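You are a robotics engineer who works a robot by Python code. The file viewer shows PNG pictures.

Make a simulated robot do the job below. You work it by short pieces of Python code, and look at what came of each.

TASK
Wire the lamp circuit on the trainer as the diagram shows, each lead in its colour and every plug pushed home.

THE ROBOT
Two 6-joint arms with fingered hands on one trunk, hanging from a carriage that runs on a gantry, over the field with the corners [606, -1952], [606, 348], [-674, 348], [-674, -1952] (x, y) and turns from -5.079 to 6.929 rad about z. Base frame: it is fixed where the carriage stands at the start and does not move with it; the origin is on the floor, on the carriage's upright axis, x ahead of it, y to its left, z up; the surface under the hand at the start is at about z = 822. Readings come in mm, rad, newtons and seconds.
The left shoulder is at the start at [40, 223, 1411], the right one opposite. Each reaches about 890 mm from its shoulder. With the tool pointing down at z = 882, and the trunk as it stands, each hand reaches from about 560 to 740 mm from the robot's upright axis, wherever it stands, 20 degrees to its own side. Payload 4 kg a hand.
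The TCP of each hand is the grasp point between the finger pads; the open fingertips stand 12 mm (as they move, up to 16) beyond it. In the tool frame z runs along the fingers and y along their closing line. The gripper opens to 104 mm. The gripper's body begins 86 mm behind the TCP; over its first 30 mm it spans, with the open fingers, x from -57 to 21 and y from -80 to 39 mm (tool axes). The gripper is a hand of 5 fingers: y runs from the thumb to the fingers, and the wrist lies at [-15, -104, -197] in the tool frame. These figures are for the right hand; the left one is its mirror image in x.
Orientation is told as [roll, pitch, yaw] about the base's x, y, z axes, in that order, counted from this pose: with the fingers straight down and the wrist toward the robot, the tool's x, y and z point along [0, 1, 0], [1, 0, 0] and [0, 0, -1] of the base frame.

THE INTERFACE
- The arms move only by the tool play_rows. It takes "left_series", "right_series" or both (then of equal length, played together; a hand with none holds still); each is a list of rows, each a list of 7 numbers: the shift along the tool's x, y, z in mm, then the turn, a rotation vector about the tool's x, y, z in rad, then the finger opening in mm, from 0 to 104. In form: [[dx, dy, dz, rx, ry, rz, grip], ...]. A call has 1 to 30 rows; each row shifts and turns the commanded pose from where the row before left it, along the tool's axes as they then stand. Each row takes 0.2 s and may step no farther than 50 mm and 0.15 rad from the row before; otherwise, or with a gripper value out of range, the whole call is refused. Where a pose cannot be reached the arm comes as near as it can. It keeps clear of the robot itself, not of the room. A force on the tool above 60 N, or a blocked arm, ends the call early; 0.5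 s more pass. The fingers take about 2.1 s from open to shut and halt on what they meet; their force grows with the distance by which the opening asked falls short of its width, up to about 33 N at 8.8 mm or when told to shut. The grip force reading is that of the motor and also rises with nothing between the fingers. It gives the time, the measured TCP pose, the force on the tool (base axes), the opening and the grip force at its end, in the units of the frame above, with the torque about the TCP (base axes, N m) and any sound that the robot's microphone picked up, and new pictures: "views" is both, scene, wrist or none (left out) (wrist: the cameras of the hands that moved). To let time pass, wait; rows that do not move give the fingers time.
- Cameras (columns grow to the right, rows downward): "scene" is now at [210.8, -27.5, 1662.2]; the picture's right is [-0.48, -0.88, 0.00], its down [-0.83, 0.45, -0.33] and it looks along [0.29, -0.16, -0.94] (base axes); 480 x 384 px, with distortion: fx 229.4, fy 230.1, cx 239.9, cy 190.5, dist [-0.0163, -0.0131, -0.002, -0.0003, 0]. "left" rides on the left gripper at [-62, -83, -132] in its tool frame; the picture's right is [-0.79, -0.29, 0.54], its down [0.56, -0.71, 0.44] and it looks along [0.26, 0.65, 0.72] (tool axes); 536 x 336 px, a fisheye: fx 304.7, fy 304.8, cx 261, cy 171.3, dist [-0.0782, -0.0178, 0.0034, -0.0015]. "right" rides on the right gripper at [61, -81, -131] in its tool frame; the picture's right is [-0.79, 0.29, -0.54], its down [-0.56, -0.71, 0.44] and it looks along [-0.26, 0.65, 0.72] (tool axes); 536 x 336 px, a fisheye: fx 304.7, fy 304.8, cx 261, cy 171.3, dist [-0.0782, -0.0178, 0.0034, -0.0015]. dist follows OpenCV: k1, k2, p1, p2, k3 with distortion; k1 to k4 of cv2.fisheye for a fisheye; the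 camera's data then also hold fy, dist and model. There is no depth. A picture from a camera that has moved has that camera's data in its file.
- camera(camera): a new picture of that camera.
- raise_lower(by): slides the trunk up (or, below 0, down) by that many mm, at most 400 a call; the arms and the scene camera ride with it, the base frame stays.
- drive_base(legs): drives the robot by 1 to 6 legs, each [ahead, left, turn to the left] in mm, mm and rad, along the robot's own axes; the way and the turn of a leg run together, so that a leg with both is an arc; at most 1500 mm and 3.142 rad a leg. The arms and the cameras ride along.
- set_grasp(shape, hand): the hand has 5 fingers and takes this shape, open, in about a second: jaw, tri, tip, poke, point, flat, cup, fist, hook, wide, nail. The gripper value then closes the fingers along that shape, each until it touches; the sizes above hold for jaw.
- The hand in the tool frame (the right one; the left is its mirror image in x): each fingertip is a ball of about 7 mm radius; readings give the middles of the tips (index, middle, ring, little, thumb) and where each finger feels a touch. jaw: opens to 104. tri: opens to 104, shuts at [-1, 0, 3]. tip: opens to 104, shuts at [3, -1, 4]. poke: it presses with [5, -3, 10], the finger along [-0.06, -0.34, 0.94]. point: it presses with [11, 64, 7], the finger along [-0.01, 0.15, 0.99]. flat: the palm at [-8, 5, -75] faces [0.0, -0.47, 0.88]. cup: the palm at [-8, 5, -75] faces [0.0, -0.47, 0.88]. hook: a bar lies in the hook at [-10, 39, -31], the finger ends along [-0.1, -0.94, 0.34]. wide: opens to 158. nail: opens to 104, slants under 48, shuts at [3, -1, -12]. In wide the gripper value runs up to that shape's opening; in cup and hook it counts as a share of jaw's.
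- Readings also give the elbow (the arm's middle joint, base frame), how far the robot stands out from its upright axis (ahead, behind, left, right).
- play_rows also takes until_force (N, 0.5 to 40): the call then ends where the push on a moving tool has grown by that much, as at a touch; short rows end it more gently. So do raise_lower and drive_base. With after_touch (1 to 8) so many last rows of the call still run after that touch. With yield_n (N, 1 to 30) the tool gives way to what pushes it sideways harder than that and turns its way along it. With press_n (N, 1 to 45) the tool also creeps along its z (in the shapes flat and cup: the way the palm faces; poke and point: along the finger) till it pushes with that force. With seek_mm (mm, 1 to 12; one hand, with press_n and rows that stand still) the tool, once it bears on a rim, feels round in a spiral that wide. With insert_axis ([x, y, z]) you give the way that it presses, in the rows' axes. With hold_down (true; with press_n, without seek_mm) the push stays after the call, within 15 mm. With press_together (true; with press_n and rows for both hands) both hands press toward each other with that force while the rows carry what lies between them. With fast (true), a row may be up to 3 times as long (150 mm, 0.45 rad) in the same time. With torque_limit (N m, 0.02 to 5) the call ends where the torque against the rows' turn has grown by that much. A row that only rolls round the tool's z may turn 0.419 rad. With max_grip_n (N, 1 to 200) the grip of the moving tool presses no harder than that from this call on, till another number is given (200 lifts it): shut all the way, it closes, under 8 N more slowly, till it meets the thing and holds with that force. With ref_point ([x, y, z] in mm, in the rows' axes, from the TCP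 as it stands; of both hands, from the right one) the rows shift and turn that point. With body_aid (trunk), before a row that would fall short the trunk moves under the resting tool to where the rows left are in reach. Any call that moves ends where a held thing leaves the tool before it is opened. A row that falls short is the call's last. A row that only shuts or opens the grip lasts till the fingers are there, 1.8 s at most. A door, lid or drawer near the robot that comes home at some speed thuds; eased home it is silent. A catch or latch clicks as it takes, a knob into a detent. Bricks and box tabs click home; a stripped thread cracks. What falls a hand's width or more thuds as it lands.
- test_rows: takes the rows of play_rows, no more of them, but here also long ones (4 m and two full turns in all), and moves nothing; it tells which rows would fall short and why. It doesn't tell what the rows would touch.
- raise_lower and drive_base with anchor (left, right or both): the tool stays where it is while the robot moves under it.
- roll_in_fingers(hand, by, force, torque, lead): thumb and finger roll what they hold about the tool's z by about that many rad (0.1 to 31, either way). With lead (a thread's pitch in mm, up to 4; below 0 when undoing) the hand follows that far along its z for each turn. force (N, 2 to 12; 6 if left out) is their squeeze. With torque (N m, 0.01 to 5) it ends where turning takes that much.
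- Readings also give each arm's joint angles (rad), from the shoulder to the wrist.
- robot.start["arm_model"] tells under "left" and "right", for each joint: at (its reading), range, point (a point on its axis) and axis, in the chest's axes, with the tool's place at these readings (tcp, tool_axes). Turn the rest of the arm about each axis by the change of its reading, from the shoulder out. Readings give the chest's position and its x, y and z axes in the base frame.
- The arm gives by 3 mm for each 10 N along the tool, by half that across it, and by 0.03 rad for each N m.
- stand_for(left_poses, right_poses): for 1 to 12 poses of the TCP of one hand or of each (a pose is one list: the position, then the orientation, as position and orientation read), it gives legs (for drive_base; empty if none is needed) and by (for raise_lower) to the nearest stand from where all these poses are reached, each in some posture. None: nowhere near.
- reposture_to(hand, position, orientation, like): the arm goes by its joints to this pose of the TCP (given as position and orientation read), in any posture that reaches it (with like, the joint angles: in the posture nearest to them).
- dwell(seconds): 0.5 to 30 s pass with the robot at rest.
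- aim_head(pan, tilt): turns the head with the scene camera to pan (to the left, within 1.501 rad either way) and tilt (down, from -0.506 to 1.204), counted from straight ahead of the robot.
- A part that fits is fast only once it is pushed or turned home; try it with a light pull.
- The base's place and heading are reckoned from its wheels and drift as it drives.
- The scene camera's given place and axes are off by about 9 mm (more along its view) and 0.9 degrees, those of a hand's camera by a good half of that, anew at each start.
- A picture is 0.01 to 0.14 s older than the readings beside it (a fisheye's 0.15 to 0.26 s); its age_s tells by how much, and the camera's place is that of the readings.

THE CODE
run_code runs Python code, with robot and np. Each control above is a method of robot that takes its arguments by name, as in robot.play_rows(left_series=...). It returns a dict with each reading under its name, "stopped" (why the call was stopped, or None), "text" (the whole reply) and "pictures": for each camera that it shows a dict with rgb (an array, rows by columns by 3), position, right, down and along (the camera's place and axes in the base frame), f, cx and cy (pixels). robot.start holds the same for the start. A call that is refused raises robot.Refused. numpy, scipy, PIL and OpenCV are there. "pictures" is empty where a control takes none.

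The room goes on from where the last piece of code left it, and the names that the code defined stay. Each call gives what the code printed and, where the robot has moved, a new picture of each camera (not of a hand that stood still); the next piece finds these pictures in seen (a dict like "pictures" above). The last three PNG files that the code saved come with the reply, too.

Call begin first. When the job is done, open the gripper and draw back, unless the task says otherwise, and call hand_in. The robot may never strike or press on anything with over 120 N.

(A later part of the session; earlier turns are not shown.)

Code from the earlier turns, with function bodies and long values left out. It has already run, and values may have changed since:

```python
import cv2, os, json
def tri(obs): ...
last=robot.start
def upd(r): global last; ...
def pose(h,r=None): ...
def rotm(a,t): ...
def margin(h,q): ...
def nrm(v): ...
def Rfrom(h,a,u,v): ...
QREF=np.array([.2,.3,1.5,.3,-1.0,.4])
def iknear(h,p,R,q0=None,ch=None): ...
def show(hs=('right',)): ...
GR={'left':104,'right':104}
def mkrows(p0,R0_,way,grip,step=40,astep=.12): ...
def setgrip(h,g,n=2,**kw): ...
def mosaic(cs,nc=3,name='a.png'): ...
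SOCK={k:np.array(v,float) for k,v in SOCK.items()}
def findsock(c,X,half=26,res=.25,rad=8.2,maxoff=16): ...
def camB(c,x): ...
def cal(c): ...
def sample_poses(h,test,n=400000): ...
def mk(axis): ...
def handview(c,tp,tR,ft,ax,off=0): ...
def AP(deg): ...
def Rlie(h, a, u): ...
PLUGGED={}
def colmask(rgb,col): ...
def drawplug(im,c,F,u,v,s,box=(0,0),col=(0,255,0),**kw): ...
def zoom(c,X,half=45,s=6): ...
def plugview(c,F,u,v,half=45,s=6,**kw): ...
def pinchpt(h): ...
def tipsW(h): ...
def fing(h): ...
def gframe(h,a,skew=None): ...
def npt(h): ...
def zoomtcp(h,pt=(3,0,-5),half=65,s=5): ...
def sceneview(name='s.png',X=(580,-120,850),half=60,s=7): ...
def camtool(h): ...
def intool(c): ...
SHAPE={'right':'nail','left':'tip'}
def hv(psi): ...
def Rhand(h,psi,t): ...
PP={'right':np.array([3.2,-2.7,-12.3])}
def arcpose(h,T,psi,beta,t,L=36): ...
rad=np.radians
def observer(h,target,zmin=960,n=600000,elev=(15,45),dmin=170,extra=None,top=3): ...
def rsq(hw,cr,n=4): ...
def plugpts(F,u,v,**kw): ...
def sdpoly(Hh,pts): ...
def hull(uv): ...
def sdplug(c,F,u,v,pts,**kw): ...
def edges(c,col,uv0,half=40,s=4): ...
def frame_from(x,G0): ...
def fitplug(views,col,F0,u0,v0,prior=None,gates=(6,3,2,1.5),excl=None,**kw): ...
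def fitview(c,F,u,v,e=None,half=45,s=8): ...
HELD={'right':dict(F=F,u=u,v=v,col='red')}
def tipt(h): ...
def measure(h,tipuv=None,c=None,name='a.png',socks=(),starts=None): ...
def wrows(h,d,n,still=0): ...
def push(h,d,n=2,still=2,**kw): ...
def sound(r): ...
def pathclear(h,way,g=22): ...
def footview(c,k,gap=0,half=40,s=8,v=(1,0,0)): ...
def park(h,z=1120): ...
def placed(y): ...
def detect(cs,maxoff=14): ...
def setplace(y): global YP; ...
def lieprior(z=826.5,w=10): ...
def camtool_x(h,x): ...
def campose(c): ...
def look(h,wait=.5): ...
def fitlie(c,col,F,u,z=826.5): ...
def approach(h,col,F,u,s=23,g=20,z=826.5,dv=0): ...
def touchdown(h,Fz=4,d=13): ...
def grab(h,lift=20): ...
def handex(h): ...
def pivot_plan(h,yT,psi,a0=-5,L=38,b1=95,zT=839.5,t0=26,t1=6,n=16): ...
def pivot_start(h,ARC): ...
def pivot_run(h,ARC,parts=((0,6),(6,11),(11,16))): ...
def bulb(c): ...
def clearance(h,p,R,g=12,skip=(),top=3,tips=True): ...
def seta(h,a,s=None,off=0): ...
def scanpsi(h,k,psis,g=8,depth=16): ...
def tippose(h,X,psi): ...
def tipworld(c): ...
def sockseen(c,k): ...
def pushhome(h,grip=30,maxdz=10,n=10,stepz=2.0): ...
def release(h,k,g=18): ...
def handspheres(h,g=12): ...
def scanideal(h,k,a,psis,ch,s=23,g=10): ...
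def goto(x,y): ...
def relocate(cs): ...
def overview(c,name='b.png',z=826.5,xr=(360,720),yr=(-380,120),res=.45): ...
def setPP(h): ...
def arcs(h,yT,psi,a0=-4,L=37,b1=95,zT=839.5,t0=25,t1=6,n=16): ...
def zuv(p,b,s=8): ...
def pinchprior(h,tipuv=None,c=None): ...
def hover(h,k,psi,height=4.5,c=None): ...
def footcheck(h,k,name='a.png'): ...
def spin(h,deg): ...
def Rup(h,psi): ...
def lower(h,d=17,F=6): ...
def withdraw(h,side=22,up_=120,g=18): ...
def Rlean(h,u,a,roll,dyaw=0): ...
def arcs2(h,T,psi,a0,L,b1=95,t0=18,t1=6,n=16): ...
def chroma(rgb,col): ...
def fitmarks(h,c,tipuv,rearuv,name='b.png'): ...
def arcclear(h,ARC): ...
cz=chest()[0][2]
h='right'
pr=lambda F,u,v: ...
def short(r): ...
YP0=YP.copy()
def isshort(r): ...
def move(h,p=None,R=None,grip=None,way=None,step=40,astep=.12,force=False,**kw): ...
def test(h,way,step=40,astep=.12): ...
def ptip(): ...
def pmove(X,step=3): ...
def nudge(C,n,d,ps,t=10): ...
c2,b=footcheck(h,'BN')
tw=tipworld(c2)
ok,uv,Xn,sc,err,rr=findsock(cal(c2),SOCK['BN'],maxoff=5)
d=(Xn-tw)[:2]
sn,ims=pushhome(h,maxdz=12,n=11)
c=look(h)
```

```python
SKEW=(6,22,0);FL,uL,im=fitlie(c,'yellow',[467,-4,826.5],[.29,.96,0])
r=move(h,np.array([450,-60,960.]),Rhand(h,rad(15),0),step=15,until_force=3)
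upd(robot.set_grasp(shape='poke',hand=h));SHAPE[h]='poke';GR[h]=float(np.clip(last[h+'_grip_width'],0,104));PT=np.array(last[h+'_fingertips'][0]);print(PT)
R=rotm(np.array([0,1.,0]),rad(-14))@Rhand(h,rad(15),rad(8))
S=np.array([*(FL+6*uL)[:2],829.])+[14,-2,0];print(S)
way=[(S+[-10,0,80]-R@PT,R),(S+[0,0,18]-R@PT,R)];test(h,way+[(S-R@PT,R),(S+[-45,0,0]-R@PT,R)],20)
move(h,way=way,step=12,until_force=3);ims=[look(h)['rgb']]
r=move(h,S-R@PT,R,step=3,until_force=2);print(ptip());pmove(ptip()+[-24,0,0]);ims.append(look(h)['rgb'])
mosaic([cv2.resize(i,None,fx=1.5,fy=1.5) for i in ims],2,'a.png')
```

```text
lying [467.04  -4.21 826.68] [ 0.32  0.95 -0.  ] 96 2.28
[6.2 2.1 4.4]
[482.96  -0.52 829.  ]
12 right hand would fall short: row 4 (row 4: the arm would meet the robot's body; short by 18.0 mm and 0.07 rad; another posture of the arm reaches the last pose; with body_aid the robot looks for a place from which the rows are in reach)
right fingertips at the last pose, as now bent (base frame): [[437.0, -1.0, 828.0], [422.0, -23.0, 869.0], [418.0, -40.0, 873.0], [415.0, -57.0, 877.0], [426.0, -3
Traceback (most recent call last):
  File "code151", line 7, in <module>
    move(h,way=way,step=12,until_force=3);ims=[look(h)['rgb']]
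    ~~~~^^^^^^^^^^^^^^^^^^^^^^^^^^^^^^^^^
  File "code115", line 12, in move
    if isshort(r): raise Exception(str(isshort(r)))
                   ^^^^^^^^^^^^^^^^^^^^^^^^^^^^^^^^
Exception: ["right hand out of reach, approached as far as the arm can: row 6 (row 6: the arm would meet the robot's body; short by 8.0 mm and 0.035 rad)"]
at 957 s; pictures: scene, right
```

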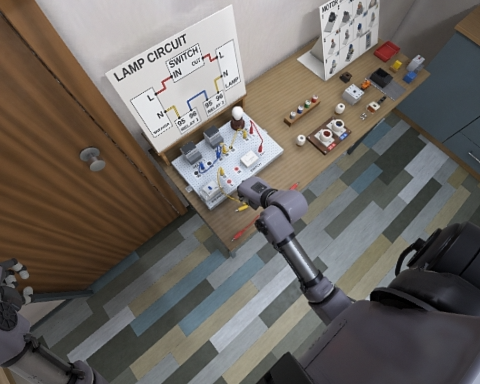

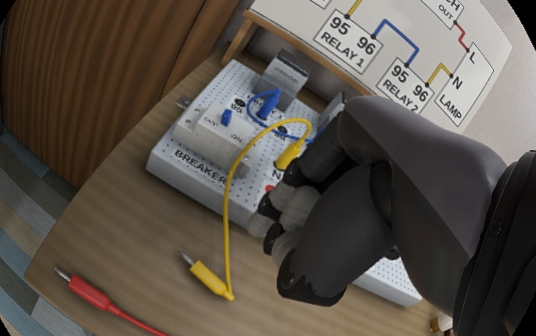

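```python
_move0=move
def move(h,p=None,R=None,grip=None,way=None,notest=False,**kw):
    p0,Rc=pose(h)
    if way is None: way=[(p0 if p is None else p,Rc if R is None else R)]
    if not notest:
        rows,poses=mkrows(p0,Rc,way,GR[h] if grip is None else grip,30,.14)
        if len(rows)>30: rows,poses=mkrows(p0,Rc,way,GR[h],100,.4)
        t=robot.test_rows(**{h+'_series':rows[:30]})['text']
        if 'every row is in reach' not in t: raise Exception('test: '+t[:300])
    return _move0(h,way=way,grip=grip,**kw)
show([h]);pm,Rm=pose(h)
r=move(h,pm+[5,-70,20],Rm,step=10,until_force=4);show([h])
r=move(h,np.array([480,-160,1010.]),Rhand(h,rad(0),0),step=15,until_force=4)
upd(robot.set_grasp(shape='nail',hand=h));SHAPE[h]='nail';setgrip(h,20,3,max_grip_n=200)
park('right');show(['left','right'])
```

```text
right [462.4 -20.2 923.2] [0.103, -0.151, 0.0] F [-0.4, 0.3, 0.3] w 0.0 gf 0.0 q [-0.37 -0.19  2.14  0.01 -0.98 -0.12] m 0.21
right [469.1 -91.5 943.6] [0.105, -0.154, 0.001] F [0.1, 0.4, -0.6] w 0.0 gf 0.0 q [-0.38  0.17  2.18  0.17 -0.99  0.12] m 0.33
left [ 576.9  519.3 1119. ] [0.005, 0.0, -0.005] F [-0.3, -0.7, -0.6] w 18.5 gf 0.1 q [ 0.28  0.3   2.15  0.29 -1.77  0.16] m 0.24
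right [ 599.5 -209.1 1120.8] [0.004, -0.001, 0.002] F [-0.3, -0.7, -0.8] w 20.1 gf 0.0 q [ 0.28  0.59  2.03  0.56 -1.59  0.25] m 0.42
at 970 s; pictures: scene, right
```

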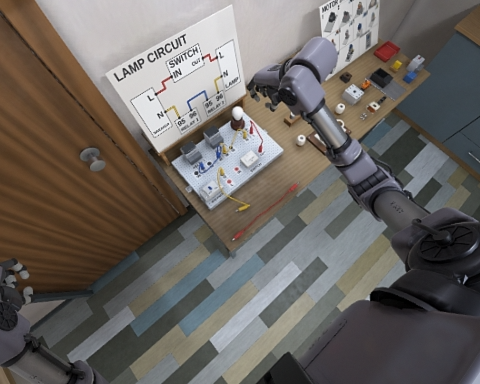

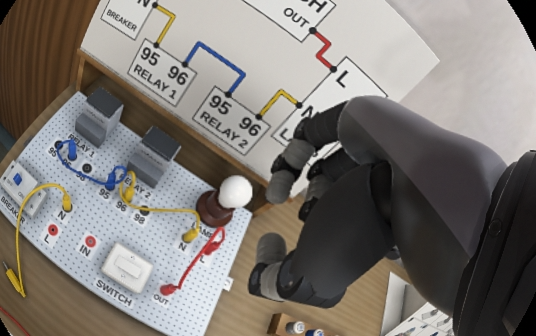

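```python
goto(100,-500);upd(robot.aim_head(pan=.6,tilt=1.2));h='left';GR[h]=20;vs=[]
for tg,ps in (([560,-40,1030],10),([500,10,1000],15),([450,20,985],25)):
    way=[(np.array(tg,float),Rhand(h,rad(ps),0))];print(pathclear(h,way,20))
    r=move(h,way=way,step=20,until_force=4,grip=20);show([h]);vs.append(look(h))
YP0=YP.copy();relocate(vs);print(YP-YP0);c=vs[-1];overview(c,'b.png',xr=(360,700),yr=(-200,130),res=.4)
mosaic([v_['rgb'] for v_ in vs],2,'a.png')
```

```text
base [100.6, -501.3, 1407.7] [1.0, 0.0015, -0.0001]
((140.7, 'diag', 7), (0.2624545705253234, np.float64(0.00011696875931343832), np.float64(0.03322727565383754)))
left [ 560.1  -39.  1030.9] [0.0, 0.004, 0.439] F [-0.5, 0.2, -0.3] w 19.5 gf 0.0 q [-0.06  0.69  2.02  0.3  -1.36  0.71] m 0.49
((117.2, 'lever', 0), (0.4728822871338654, np.float64(0.005599610528211753), np.float64(0.07056097165124964)))
left [ 500.8   10.2 1000.4] [0.001, -0.001, 0.529] F [-0.5, -0.2, 0.3] w 19.5 gf 0.1 q [-0.46  1.06  2.03  0.33 -1.03  1.16] m 0.48
((118.7, 'lever', 1), (0.12710871922614486, np.float64(9.148662989303848), np.float64(0.43278591813890777)))
Traceback (most recent call last):
  File "code153", line 4, in <module>
    r=move(h,way=way,step=20,until_force=4,grip=20);show([h]);vs.append(look(h))
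  File "code152", line 9, in move
    if 'every row is in reach' not in t: raise Exception('test: '+t[:300])
                                         ^^^^^^^^^^^^^^^^^^^^^^^^^^^^^^^^^
Exception: test: left hand would fall short: row 2 (row 2: the arm can't take that pose from this posture; short by 20.0 mm and 0.07 rad; the last pose is in reach with the trunk moved by 50.0 mm; with body_aid the robot looks for a place from which the rows are in reach)
left fingertips at the last pose, as now ben
at 987 s; pictures: scene, right, left
```

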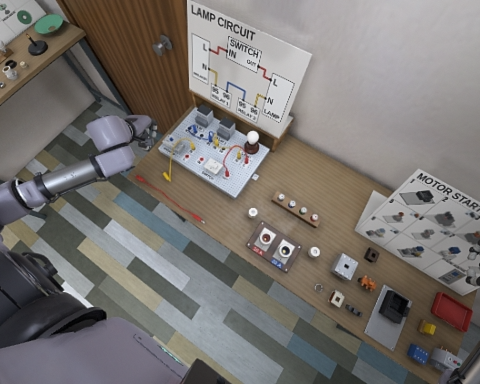

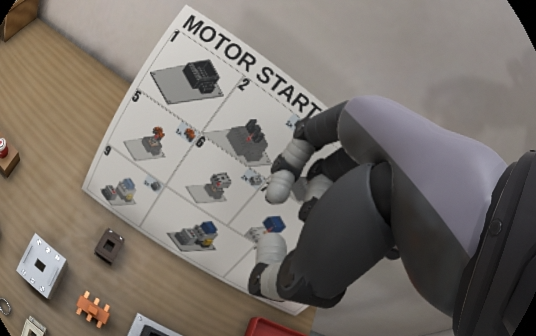

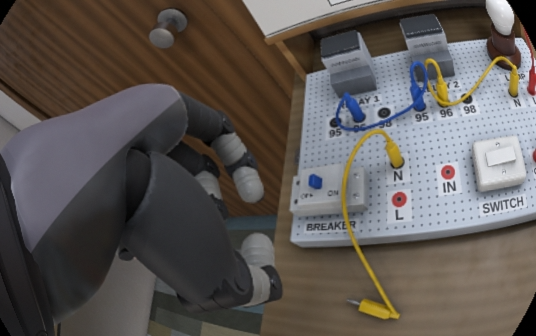

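```python
YP0=YP.copy();relocate(vs);print(YP-YP0);c=vs[-1]
SKEW=(6,22,0);FL,uL,im=fitlie(c,'yellow',FL+(YP-YP0)[:3],uL)
P_=[];
for ps in (0,30):
    R=rotm(np.array([0,1.,0]),rad(-14))@Rhand(h,rad(ps),rad(8))
    P_+=[(np.array([483,0,829.]),R),(np.array([438,0,829.]),R)]
R=Rlie(h,0.,hv(rad(135)));P_.append((np.array([440,-30,826.5])-R@npt(h),R));P_.append((np.array([440,-30,900])-R@npt(h),R))
SKEW=(6.3,21,0);A_=arcs(h,-75,rad(-78),a0=-4,L=38,b1=93,t0=22);P_+=[A_[0],A_[-1]]
R=Rfrom(h,rad(88),[0,0,-1],hv(rad(22)));P_+=[(SOCK['R1_95']+[0,0,10],R),(SOCK['R1_95']+[0,0,130],R)];SKEW=(6,22,0)
for st in ((100,-500),(110,-545),(70,-500),(70,-440),(100,-440),(50,-400)):
    ch=(np.array([*st,cz]),np.eye(3));print(st,[('%.2f'%margin(h,q) if e<1 else 'X') for q,e in [iknear(h,p,R,QREF,ch) for p,R in P_]])
```

```text
place 6 [ 1.73 -0.86  0.21] -0.3 0.31
[ 1.48 -0.62  0.04 -0.  ]
lying [469.79  -4.65 826.72] [ 0.34  0.94 -0.  ] 93 2.54
(100, -500) ['0.76', '0.61', '0.78', '0.63', '0.73', '0.65', '0.39', '0.58', '0.76', '0.83']
(110, -545) ['0.76', '0.60', '0.76', '0.61', '0.82', '0.68', '0.39', '0.57', '0.69', '0.89']
(70, -500) ['0.86', '0.71', '0.87', '0.73', '0.71', '0.72', '0.40', '0.55', '0.52', '0.81']
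(70, -440) ['0.84', '0.70', '0.74', '0.72', '0.55', '0.59', '0.39', '0.56', '0.65', '0.70']
(100, -440) ['0.74', '0.61', '0.76', '0.63', '0.56', '0.61', '0.39', '0.58', '0.67', '0.74']
(50, -400) ['0.76', '0.76', '0.63', '0.65', '0.44', '0.45', '0.40', '0.55', '0.57', '0.61']
at 987 s; pictures: none, as the robot has not moved
```

```python
r=move(h,np.array([470,10,930.]),Rhand(h,rad(10),0),step=15,until_force=3)
upd(robot.set_grasp(shape='poke',hand=h));SHAPE[h]='poke';GR[h]=float(np.clip(last[h+'_grip_width'],0,104));PT=np.array(last[h+'_fingertips'][0]);print(PT)
c=look(h);FL,uL,im=fitlie(c,'yellow',FL,uL)
R=rotm(np.array([0,1.,0]),rad(-14))@Rhand(h,rad(10),rad(8))
S=np.array([*(FL+6*uL)[:2],829.])+[14,-2,0];print(S)
way=[(S+[-6,0,60]-R@PT,R),(S+[0,0,18]-R@PT,R)]
move(h,way=way,step=12,until_force=3);ims=[look(h)['rgb']]
r=move(h,S-R@PT,R,step=3,until_force=2);print(ptip());pmove(ptip()+[-26,0,0]);c=look(h);ims.append(c['rgb'])
mosaic([cv2.resize(i,None,fx=1.5,fy=1.5) for i in ims],2,'a.png');overview(c,'b.png',xr=(380,560),yr=(-120,60),res=.3)
```

```text
[-6.   1.8  4.4]
lying [468.88  -3.95 826.72] [ 0.32  0.95 -0.  ] 125 2.72
[484.79  -0.26 829.  ]
[483.55   0.79 829.65]
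[457.15  -0.11 829.35] [-0.5, 0.1, 0.2] None []
at 1001 s; pictures: scene, left, a.png, b.png
```

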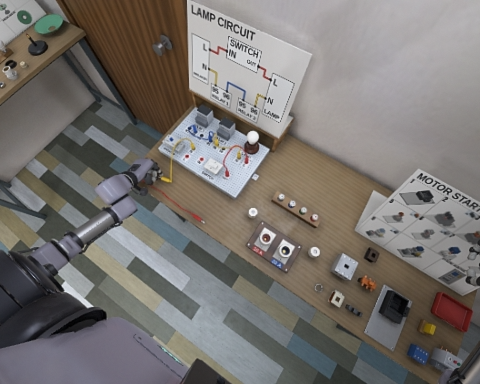

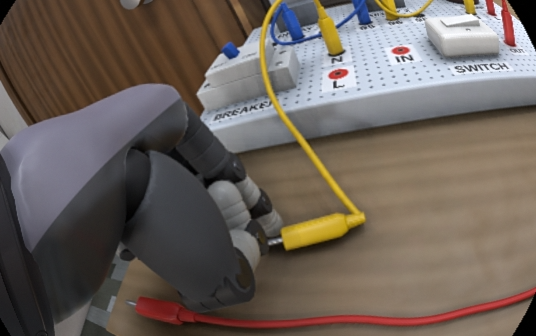

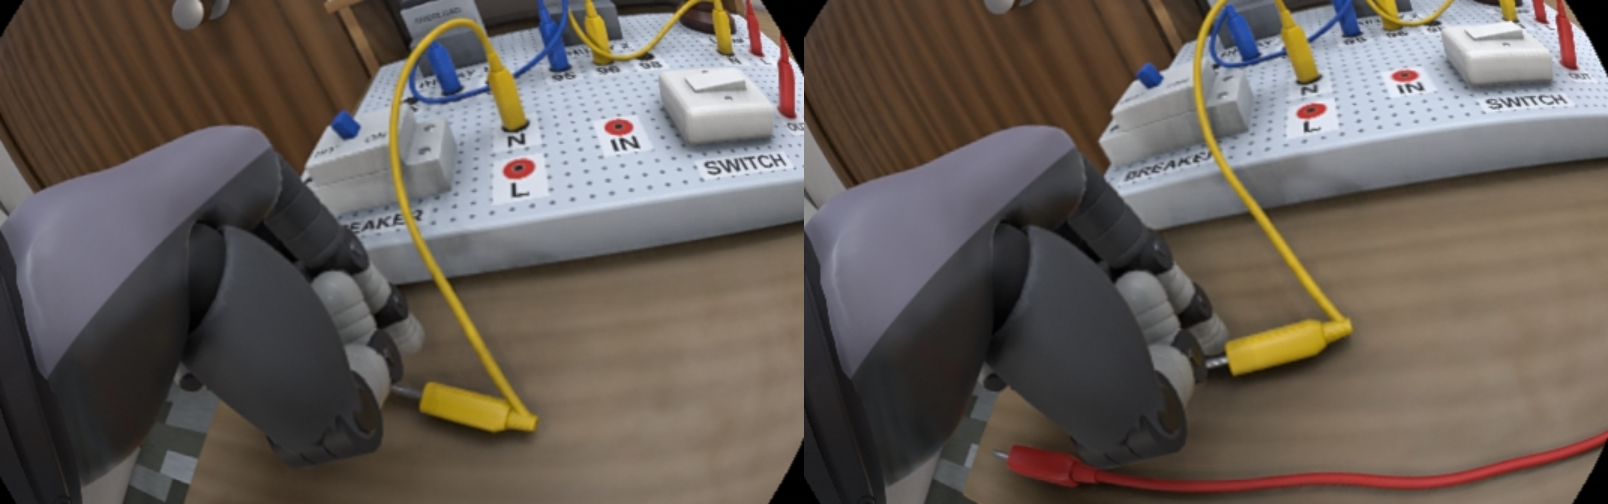

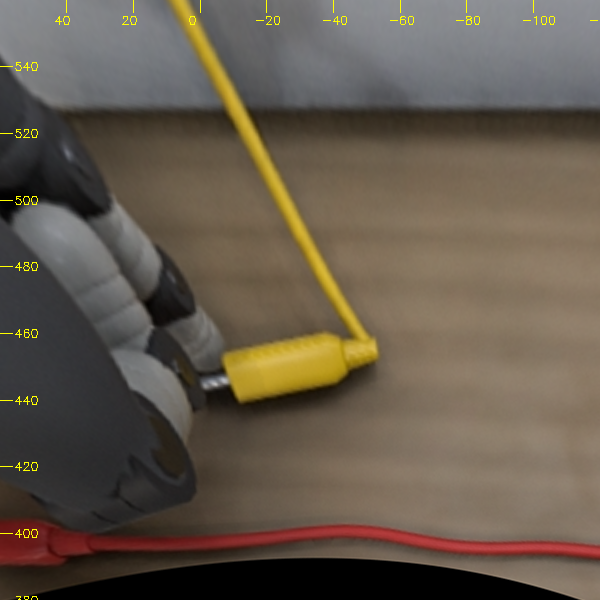

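```python
pmove([446,-4,829]);pmove([434,-13,829]);pmove(ptip()+[3,3,10]);pmove(ptip()+[-5,5,65],10)
r=move(h,np.array([435,-15,905.]),Rhand(h,rad(40),0),step=10,astep=.08,until_force=3)
upd(robot.set_grasp(shape='nail',hand=h));SHAPE[h]='nail';setgrip(h,20,3,max_grip_n=200)
c=look(h);overview(c,'b.png',xr=(380,560),yr=(-120,60),res=.3)
F,u,im=fitlie(c,'yellow',[428,-19,826.5],hv(rad(130)));mosaic([im],1,'a.png')
```

```text
[446.26  -4.   828.85] [-0.1, 0.1, -0.2] None []
[433.94 -12.9  828.83] [-0.3, -0.4, -0.3] None []
[437.84  -9.5  838.73] [0.0, -0.8, -0.3] None []
[432.25  -4.39 905.03] [0.3, 0.9, 0.9] None []
lying [431.35 -26.53 826.73] [-0.78  0.62 -0.  ] 153 0.75
at 1016 s; pictures: scene, left, b.png, a.png
```

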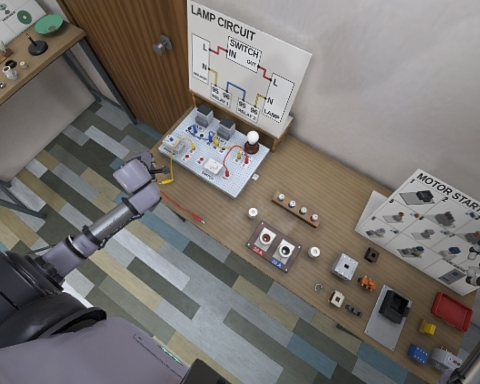

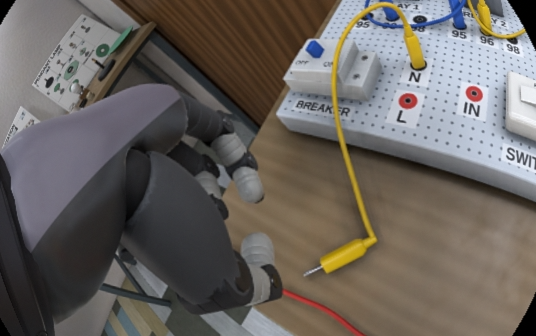

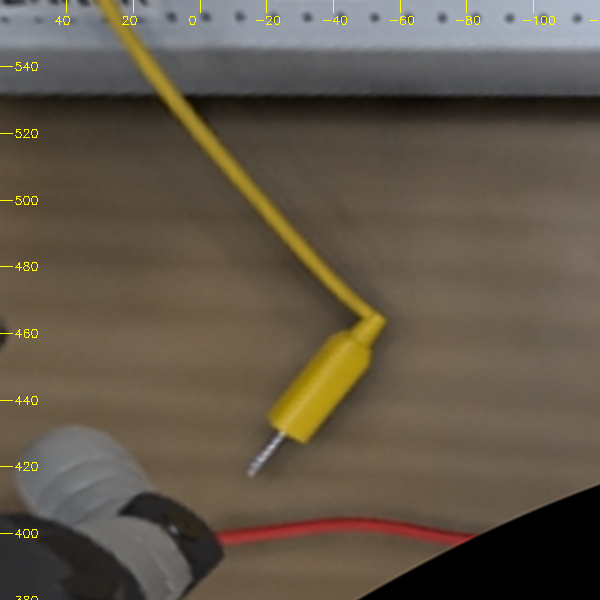

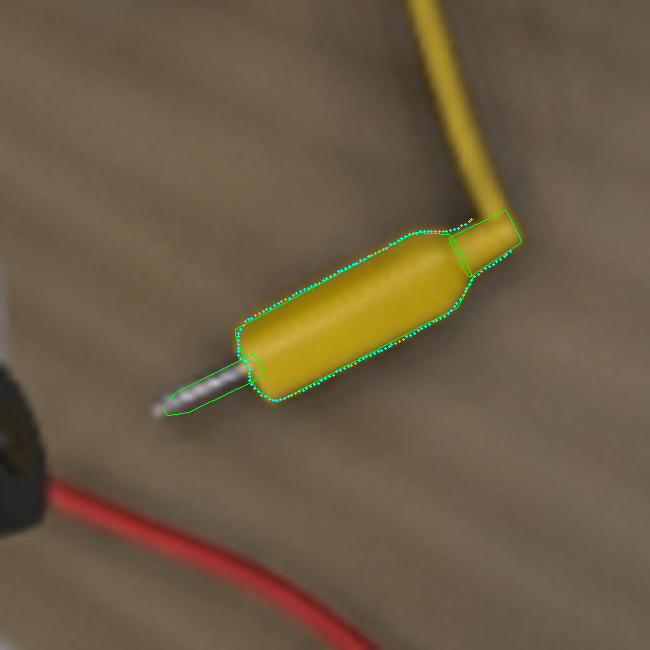

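```python
F,u,im2=approach(h,'yellow',F,u,s=21);show([h]);mosaic([im2,zoomtcp(h,pt=npt(h),half=65,s=5)],2,'a.png')
```

```text
clear at grasp [(56.0, 'board', 7), (82.8, 'brk', 7), (82.8, 'brk2', 7)]
lying [431.88 -27.1  826.71] [-0.78  0.62 -0.  ] 152 0.51
corr [  0.35   3.73 -11.44]
left [445.4 -34.5 826.3] [-0.002, -0.001, 1.171] F [0.4, -0.4, 0.3] w 19.0 gf 0.0 q [-0.26  0.29  1.61 -0.37 -1.16  1.39] m 0.69
at 1018 s; pictures: scene, left, a.png
```

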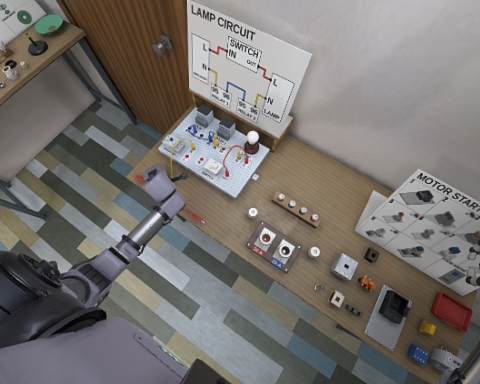

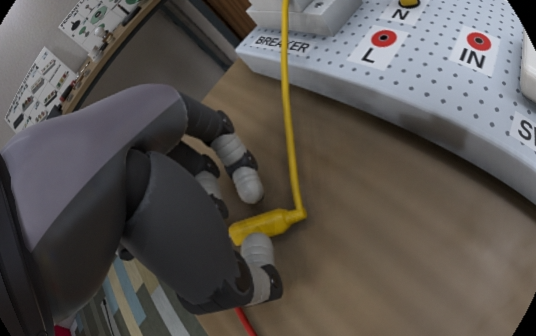

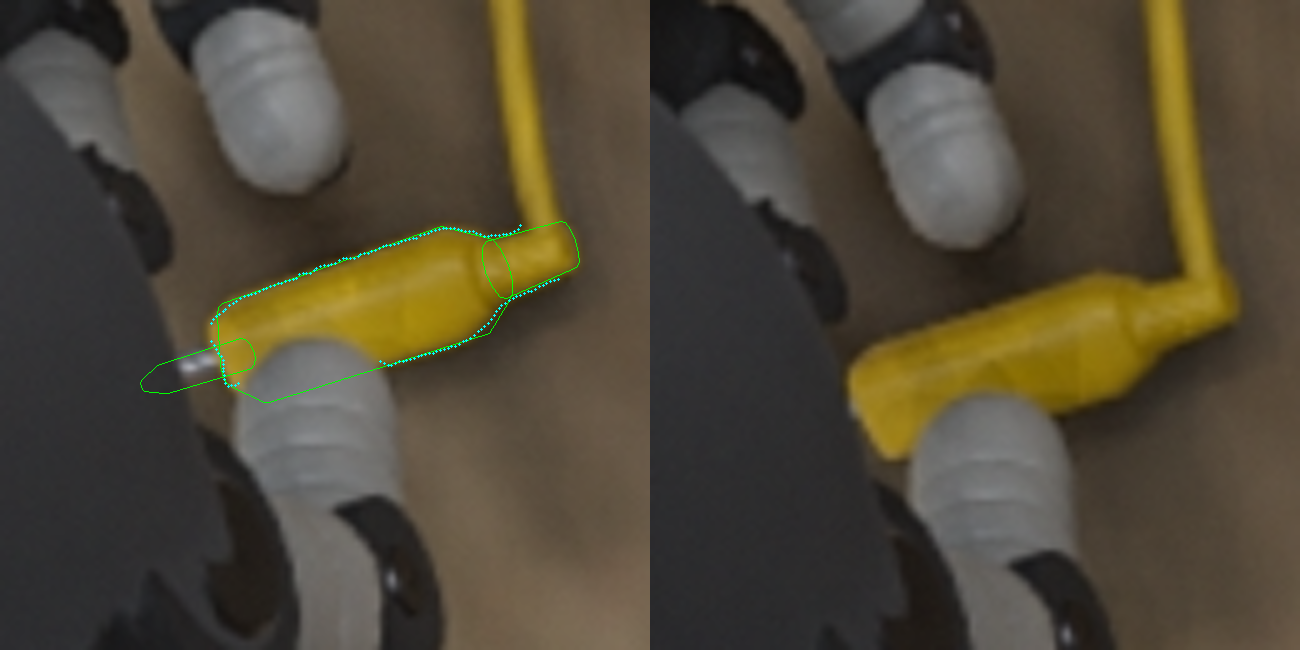

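```python
c=look(h);F,u,im=fitlie(c,'yellow',F,u);pw,Rw=campose(c);d=(F-21*u)-(pw+Rw@npt(h));print('off',d,'along',d@u,'across',d@np.cross([0,0,1],u))
if np.linalg.norm(d[:2])>1: push(h,[d[0],d[1],0],n=1,still=1)
touchdown(h);ims=[zoomtcp(h,pt=npt(h),half=50)]+grab(h);setgrip(h,0,5,max_grip_n=9);r=push(h,[0,0,22],n=4);print(isshort(r));show([h]);fing(h)
ims.append(zoomtcp(h,pt=npt(h),half=50));mosaic([cv2.resize(i,(400,400)) for i in ims],4,'a.png')
setPP(h);SKEW=(6.3,21,0);HELD[h]=dict(col='yellow',s=21);seta(h,0)
```

```text
lying [431.81 -23.26 826.76] [-0.79  0.61  0.  ] 164 0.57
off [ -1.35   1.68 -13.41] along 2.090891849383625 across -0.49645844843303555
STOPPED: stopped in row 10 (left hand): the force on the tool changed by as much as was asked; the commanded pose now lies on the row's line, as far along as the tool got
left [443.8 -32.9 816.3] [-0.003, -0.001, 1.17] F [-0.2, 0.1, 2.1] w 19.4 gf 0.1 q [-0.25  0.29  1.57 -0.37 -1.13  1.41] m 0.69
[[456.56 -21.16 827.64]
 [438.13 -50.28 829.49]]
  tips [ -7.2  15.8 -11.3] [ -1.6 -18.2 -13.2] touch [[-8.9, 14.2, -4.6], None, None, None, [-5.3, -12.9, -4.9]]
left [443.2 -31.3 814.4] [-0.003, -0.001, 1.17] F [0.3, -0.5, 0.4] w 10.6 gf 5.5 q [-0.25  0.29  1.57 -0.38 -1.12  1.41] m 0.69
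  tips [ -7.1   9.9 -12.5] [ -0.3 -13.2 -14.3] touch [[-6.6, 6.3, -12.6], None, None, None, [-2.5, -7.9, -13.1]]
left [441.7 -32.1 834.5] [-0.003, -0.001, 1.17] F [0.3, -0.8, -0.4] w 9.0 gf 5.0 q [-0.27  0.3   1.65 -0.35 -1.19  1.39] m 0.71
  tips [ -6.6  10.  -11.8] [ -0.3 -13.2 -14.3] touch [[-5.2, 5.1, -12.3], None, None, None, [-1.5, -8.1, -12.9]]
[]
left [443.4 -32.9 855.5] [-0.003, -0.001, 1.17] F [0.8, 0.0, -0.2] w 8.3 gf 9.3 q [-0.28  0.33  1.73 -0.32 -1.25  1.37] m 0.73
  tips [ -7.1   9.1 -12.4] [  0.4 -14.  -12.9] touch [[-4.7, 4.6, -11.6], None, None, None, [-2.3, -7.6, -13.2]]
PP [ -3.35  -2.45 -12.65]
at 1027 s; pictures: scene, left, a.png
```

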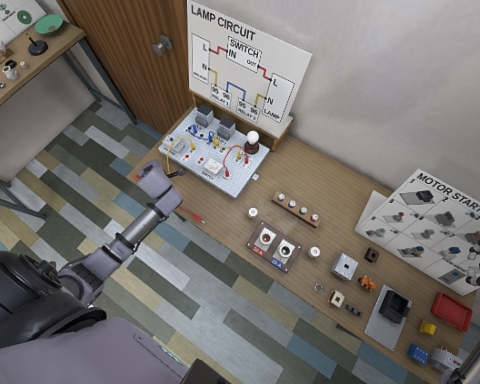

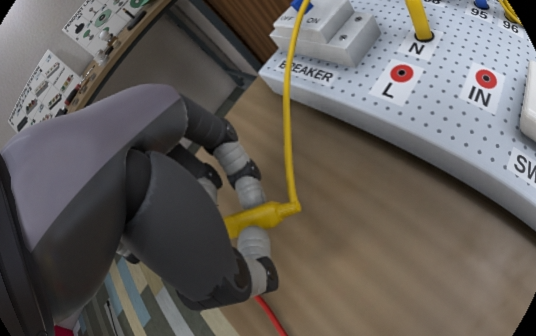

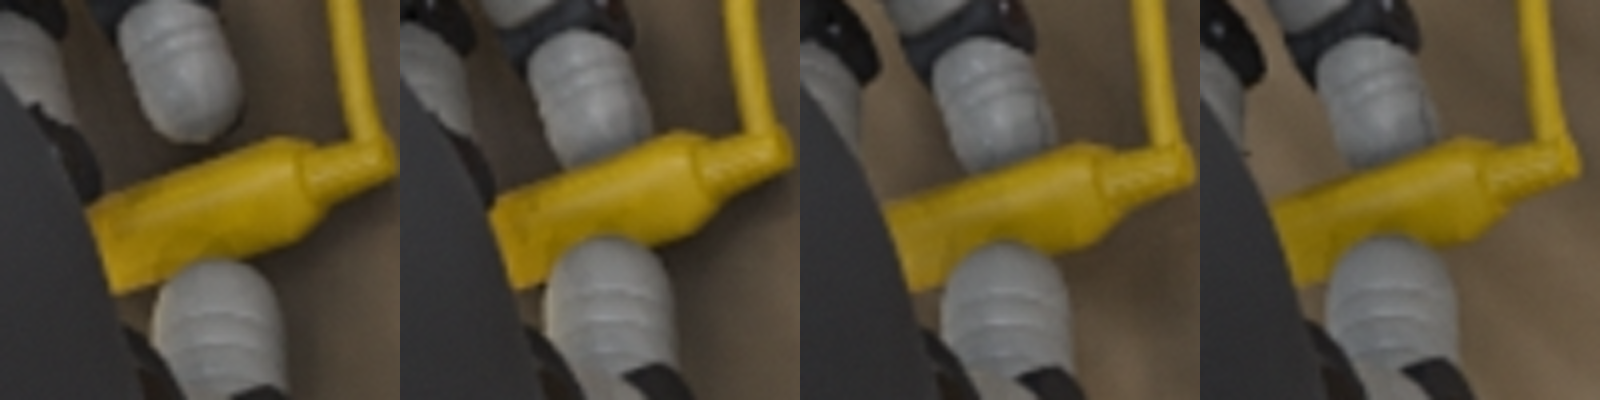

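```python
ARC=arcs(h,-80,rad(-78),a0=-4,L=37,b1=93,t0=22);arcclear(h,ARC)
def pp_(X,ps,t=0): R=Rhand(h,rad(ps),rad(t));return np.array(X,float)-R@PP[h],R
ims=[]
for way in ([pp_([465,-45,920],50),pp_([490,-60,975],45)],[pp_([500,-70,985],0)],[pp_([505,-80,985],-40)],[pp_([505,-85,975],-78,10)]):
    r=move(h,way=way,step=8,astep=.07,until_force=4);show([h]);ims.append(look(h)['rgb'])
fing(h);mosaic(ims,2,'a.png')
```

```text
[(1.8, 'board'), (21.8, 'table'), (25.0, 'plug_BN'), (25.9, 'switch'), (37.4, 'rocker')] [(0.39, 0), (0.58, 0)]
left [490.1 -56.2 963.6] [0.005, 0.001, 1.078] F [0.2, 0.0, 0.2] w 8.3 gf 9.5 q [-0.14  0.34  1.97 -0.25 -1.56  1.14] m 0.45
left [500.7 -65.2 971.6] [-0.003, 0.0, 0.296] F [-0.4, 0.2, 0.6] w 8.3 gf 9.0 q [-0.34  0.7   2.08  0.26 -1.11  0.7 ] m 0.43
left [507.9 -79.  972. ] [0.001, 0.002, -0.413] F [-1.2, -0.3, -0.9] w 8.3 gf 8.6 q [-0.35  0.97  2.02  0.92 -0.85 -0.06] m 0.49
left [506.2 -87.2 961.5] [-0.168, 0.053, -1.071] F [1.1, -0.4, 0.4] w 8.3 gf 8.7 q [ 0.06  0.8   1.68  1.39 -1.49 -0.92] m 0.52
  tips [ -7.1   9.1 -12.4] [  0.4 -14.  -12.9] touch [[-4.6, 5.6, -11.6], None, None, None, [-2.5, -8.1, -13.3]]
at 1046 s; pictures: scene, left, a.png
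```

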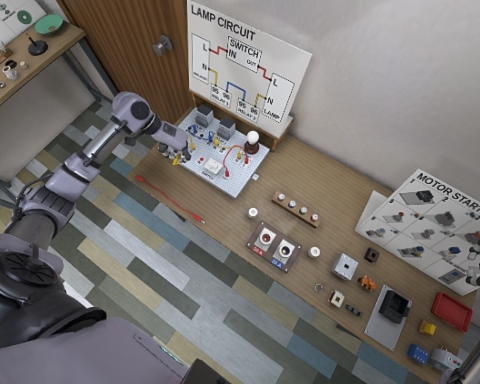

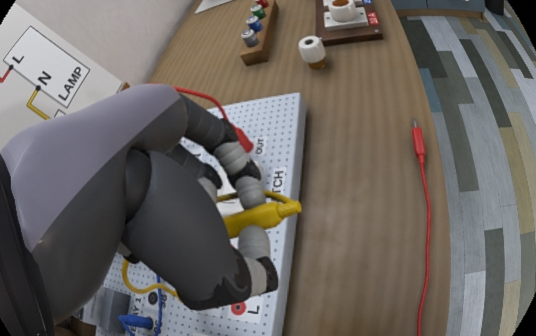

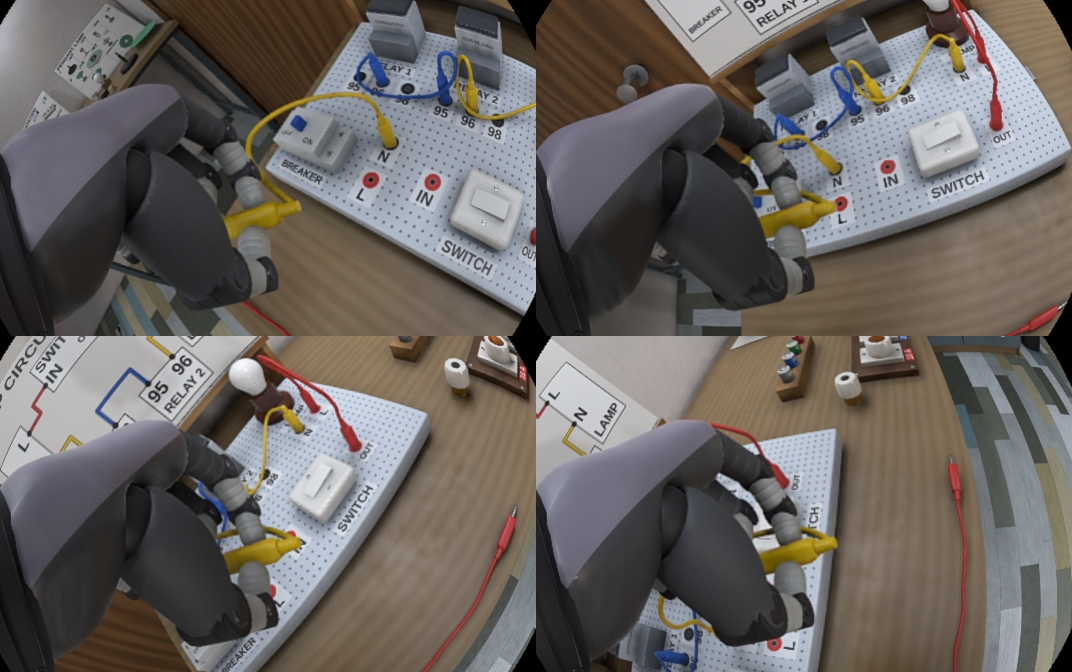

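```python
r=pivot_start(h,ARC);im0=zoomtcp(h,pt=(-3,0,-3),half=55,s=4);sceneview('s.png',X=(540,-50,860),half=35,s=12)
if not r['stopped']:
    ims=pivot_run(h,ARC);mosaic([im0]+ims,4,'a.png')
```

```text
((39.8, 'board', 78), (0.34372391736743735, np.float64(0.000662042568964557), np.float64(0.05600769035282771)))
left [491.8 -86.8 839.5] [-0.364, 0.111, -1.089] F [-0.6, -0.8, 1.2] w 8.2 gf 9.1 q [ 0.28  0.52  1.11  1.11 -1.61 -1.2 ] m 0.39
  tips [ -7.1   9.1 -12.4] [  0.4 -14.  -12.9] touch [[-5.1, 5.0, -12.4], None, None, None, [-2.6, -8.4, -13.2]]
left [508.  -87.6 850.6] [-0.279, 0.081, -1.08] F [-1.3, 0.3, -0.2] w 8.1 gf 8.7 q [ 0.25  0.54  1.19  1.14 -1.56 -1.2 ] m 0.44
  tips [ -7.1   9.1 -12.4] [ -1.1 -13.4 -12.7] touch [[-6.4, 5.2, -11.8], None, None, None, [-1.7, -8.3, -13.0]]
left [523.3 -83.2 861.3] [-0.192, 0.059, -1.075] F [-1.6, -0.5, -0.4] w 7.6 gf 9.6 q [ 0.23  0.56  1.26  1.16 -1.5  -1.2 ] m 0.5
  tips [ -7.1   9.1 -12.4] [ -1.  -14.7 -12.8] touch [[-4.3, 4.9, -11.1], None, None, None, [-0.5, -7.8, -8.0]]
STOPPED: stopped in row 10 (left hand): the held thing left the tool; the commanded pose is now the measured one
STOPPED stopped in row 10 (left hand): the held thing left the tool; the commanded pose is now the measured one
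left [538.3 -82.8 862.2] [-0.101, 0.033, -1.074] F [-0.1, 0.0, -0.5] w 0.0 gf 0.2 q [ 0.21  0.57  1.3   1.17 -1.43 -1.24] m 0.58
  tips [ -6.2   3.3 -10.8] [  0.1  -8.  -12.2] touch None
at 1061 s; pictures: scene, left, s.png, a.png
```

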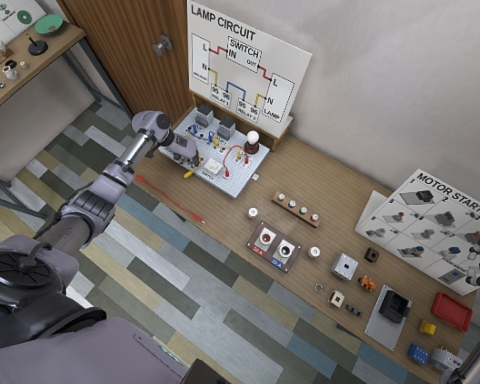

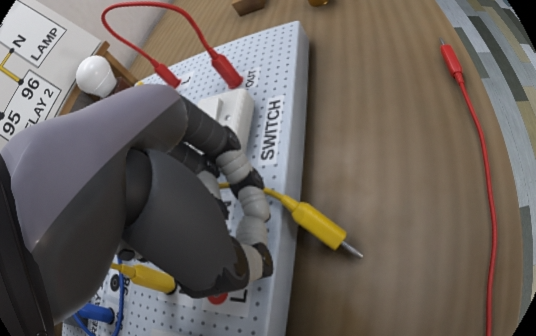

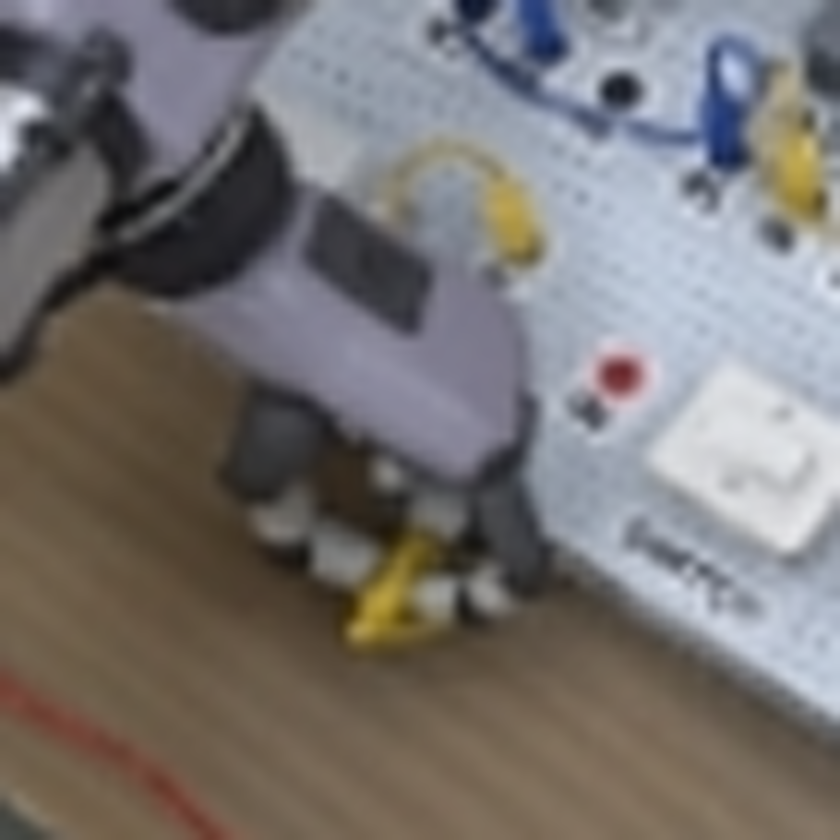

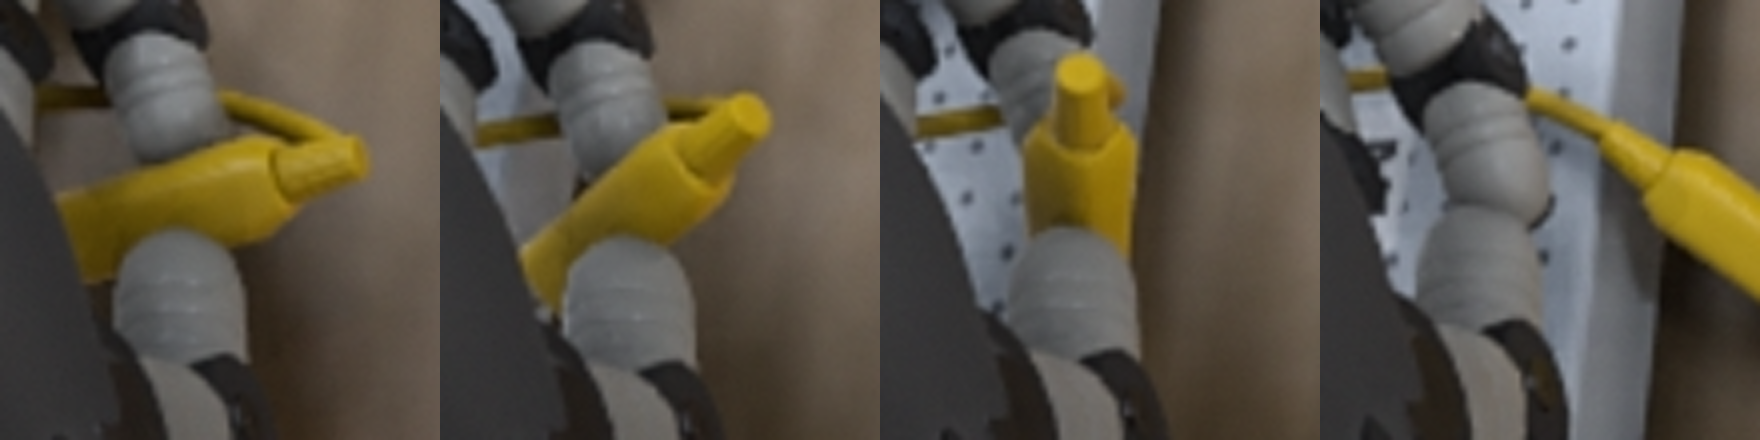

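```python
r=push(h,[0,0,40],n=8,until_force=3);show([h]);setgrip(h,20,3,max_grip_n=200)
vs=[]
for tg,ps in (([515,-70,965],-60),([490,-40,945],-10),([480,-30,935],40)):
    r=move(h,np.array(tg,float),Rhand(h,rad(ps),0),step=12,until_force=3);show([h]);vs.append(look(h))
mosaic([v_['rgb'] for v_ in vs],2,'a.png')
```

```text
left [541.  -82.1 904. ] [-0.1, 0.032, -1.074] F [0.3, -0.8, 0.0] w 0.0 gf 9.1 q [ 0.17  0.63  1.44  1.22 -1.47 -1.13] m 0.54
left [515.1 -68.2 964.7] [-0.001, 0.005, -0.757] F [0.2, 0.7, 0.2] w 18.2 gf 0.0 q [-0.2   0.97  1.87  1.3  -1.   -0.62] m 0.64
left [487.7 -41.  945.3] [-0.003, -0.003, 0.117] F [1.0, -0.1, -0.4] w 18.2 gf 0.1 q [-0.46  0.86  2.    0.41 -0.84  0.59] m 0.52
left [481.8 -29.6 935.1] [0.001, -0.001, 0.997] F [0.0, 1.3, -0.5] w 18.2 gf 0.0 q [-0.23  0.45  1.92 -0.15 -1.39  1.18] m 0.6
at 1076 s; pictures: scene, left, a.png
```

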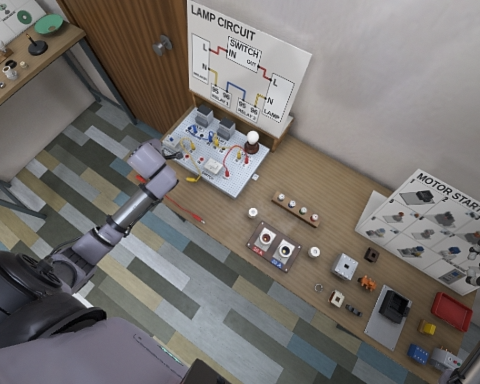

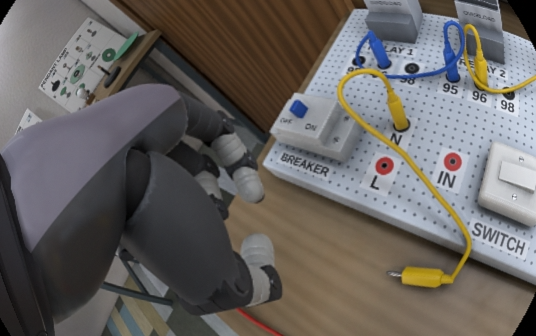

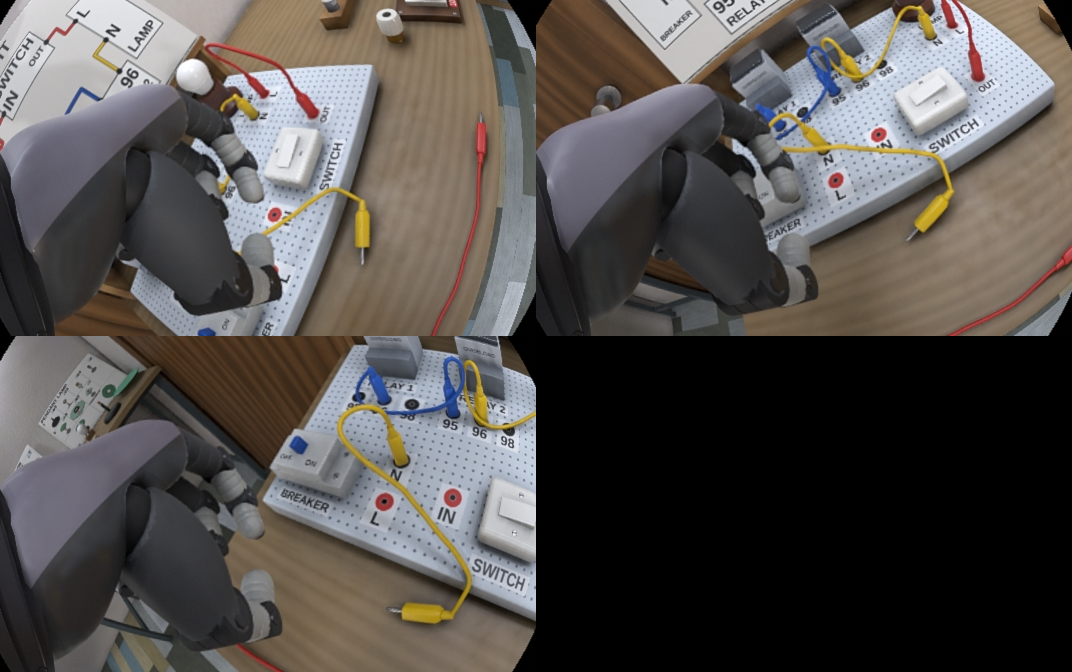

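```python
cs=[cal(v_) for v_ in vs]
T_=tri([(cs[0],(362,264)),(cs[1],(907-536,242)),(cs[2],(388,609-336))]);R_=tri([(cs[0],(362,201)),(cs[1],(950-536,194)),(cs[2],(452,616-336))]);print(T_,R_)
u0=nrm(T_[0]-R_[0]);F0=T_[0]-17*u0;v0=nrm(np.cross([0,0,1],u0))
pr=lambda F,u,v: np.r_[(u-u0)*30,((F+16*u)[2]-max(823,T_[0][2]))*5]
F,u,v,Es,s_=fitplug(cs,'yellow',F0,u0,v0,gates=(5,3,2,1.5),prior=pr);print(F,u,v,(np.abs(s_.fun)<.7).sum(),len(s_.fun))
mosaic([cv2.resize(fitview(c_,F,u,v,e),(520,520)) for c_,e in zip(cs,Es)],3,'c.png')
overview(vs[2],'b.png',xr=(400,640),yr=(-200,40),res=.3)
```

```text
(array([498.05, -79.77, 815.01]), [1.5, 1.0, 1.1]) (array([ 511.91, -135.45,  834.16]), [2.0, 3.0, 2.2])
[500.44 -95.79 827.74] [-0.24  0.92 -0.3 ] [-0.84 -0.04  0.53] 208 375
at 1076 s; pictures: c.png, b.png
```

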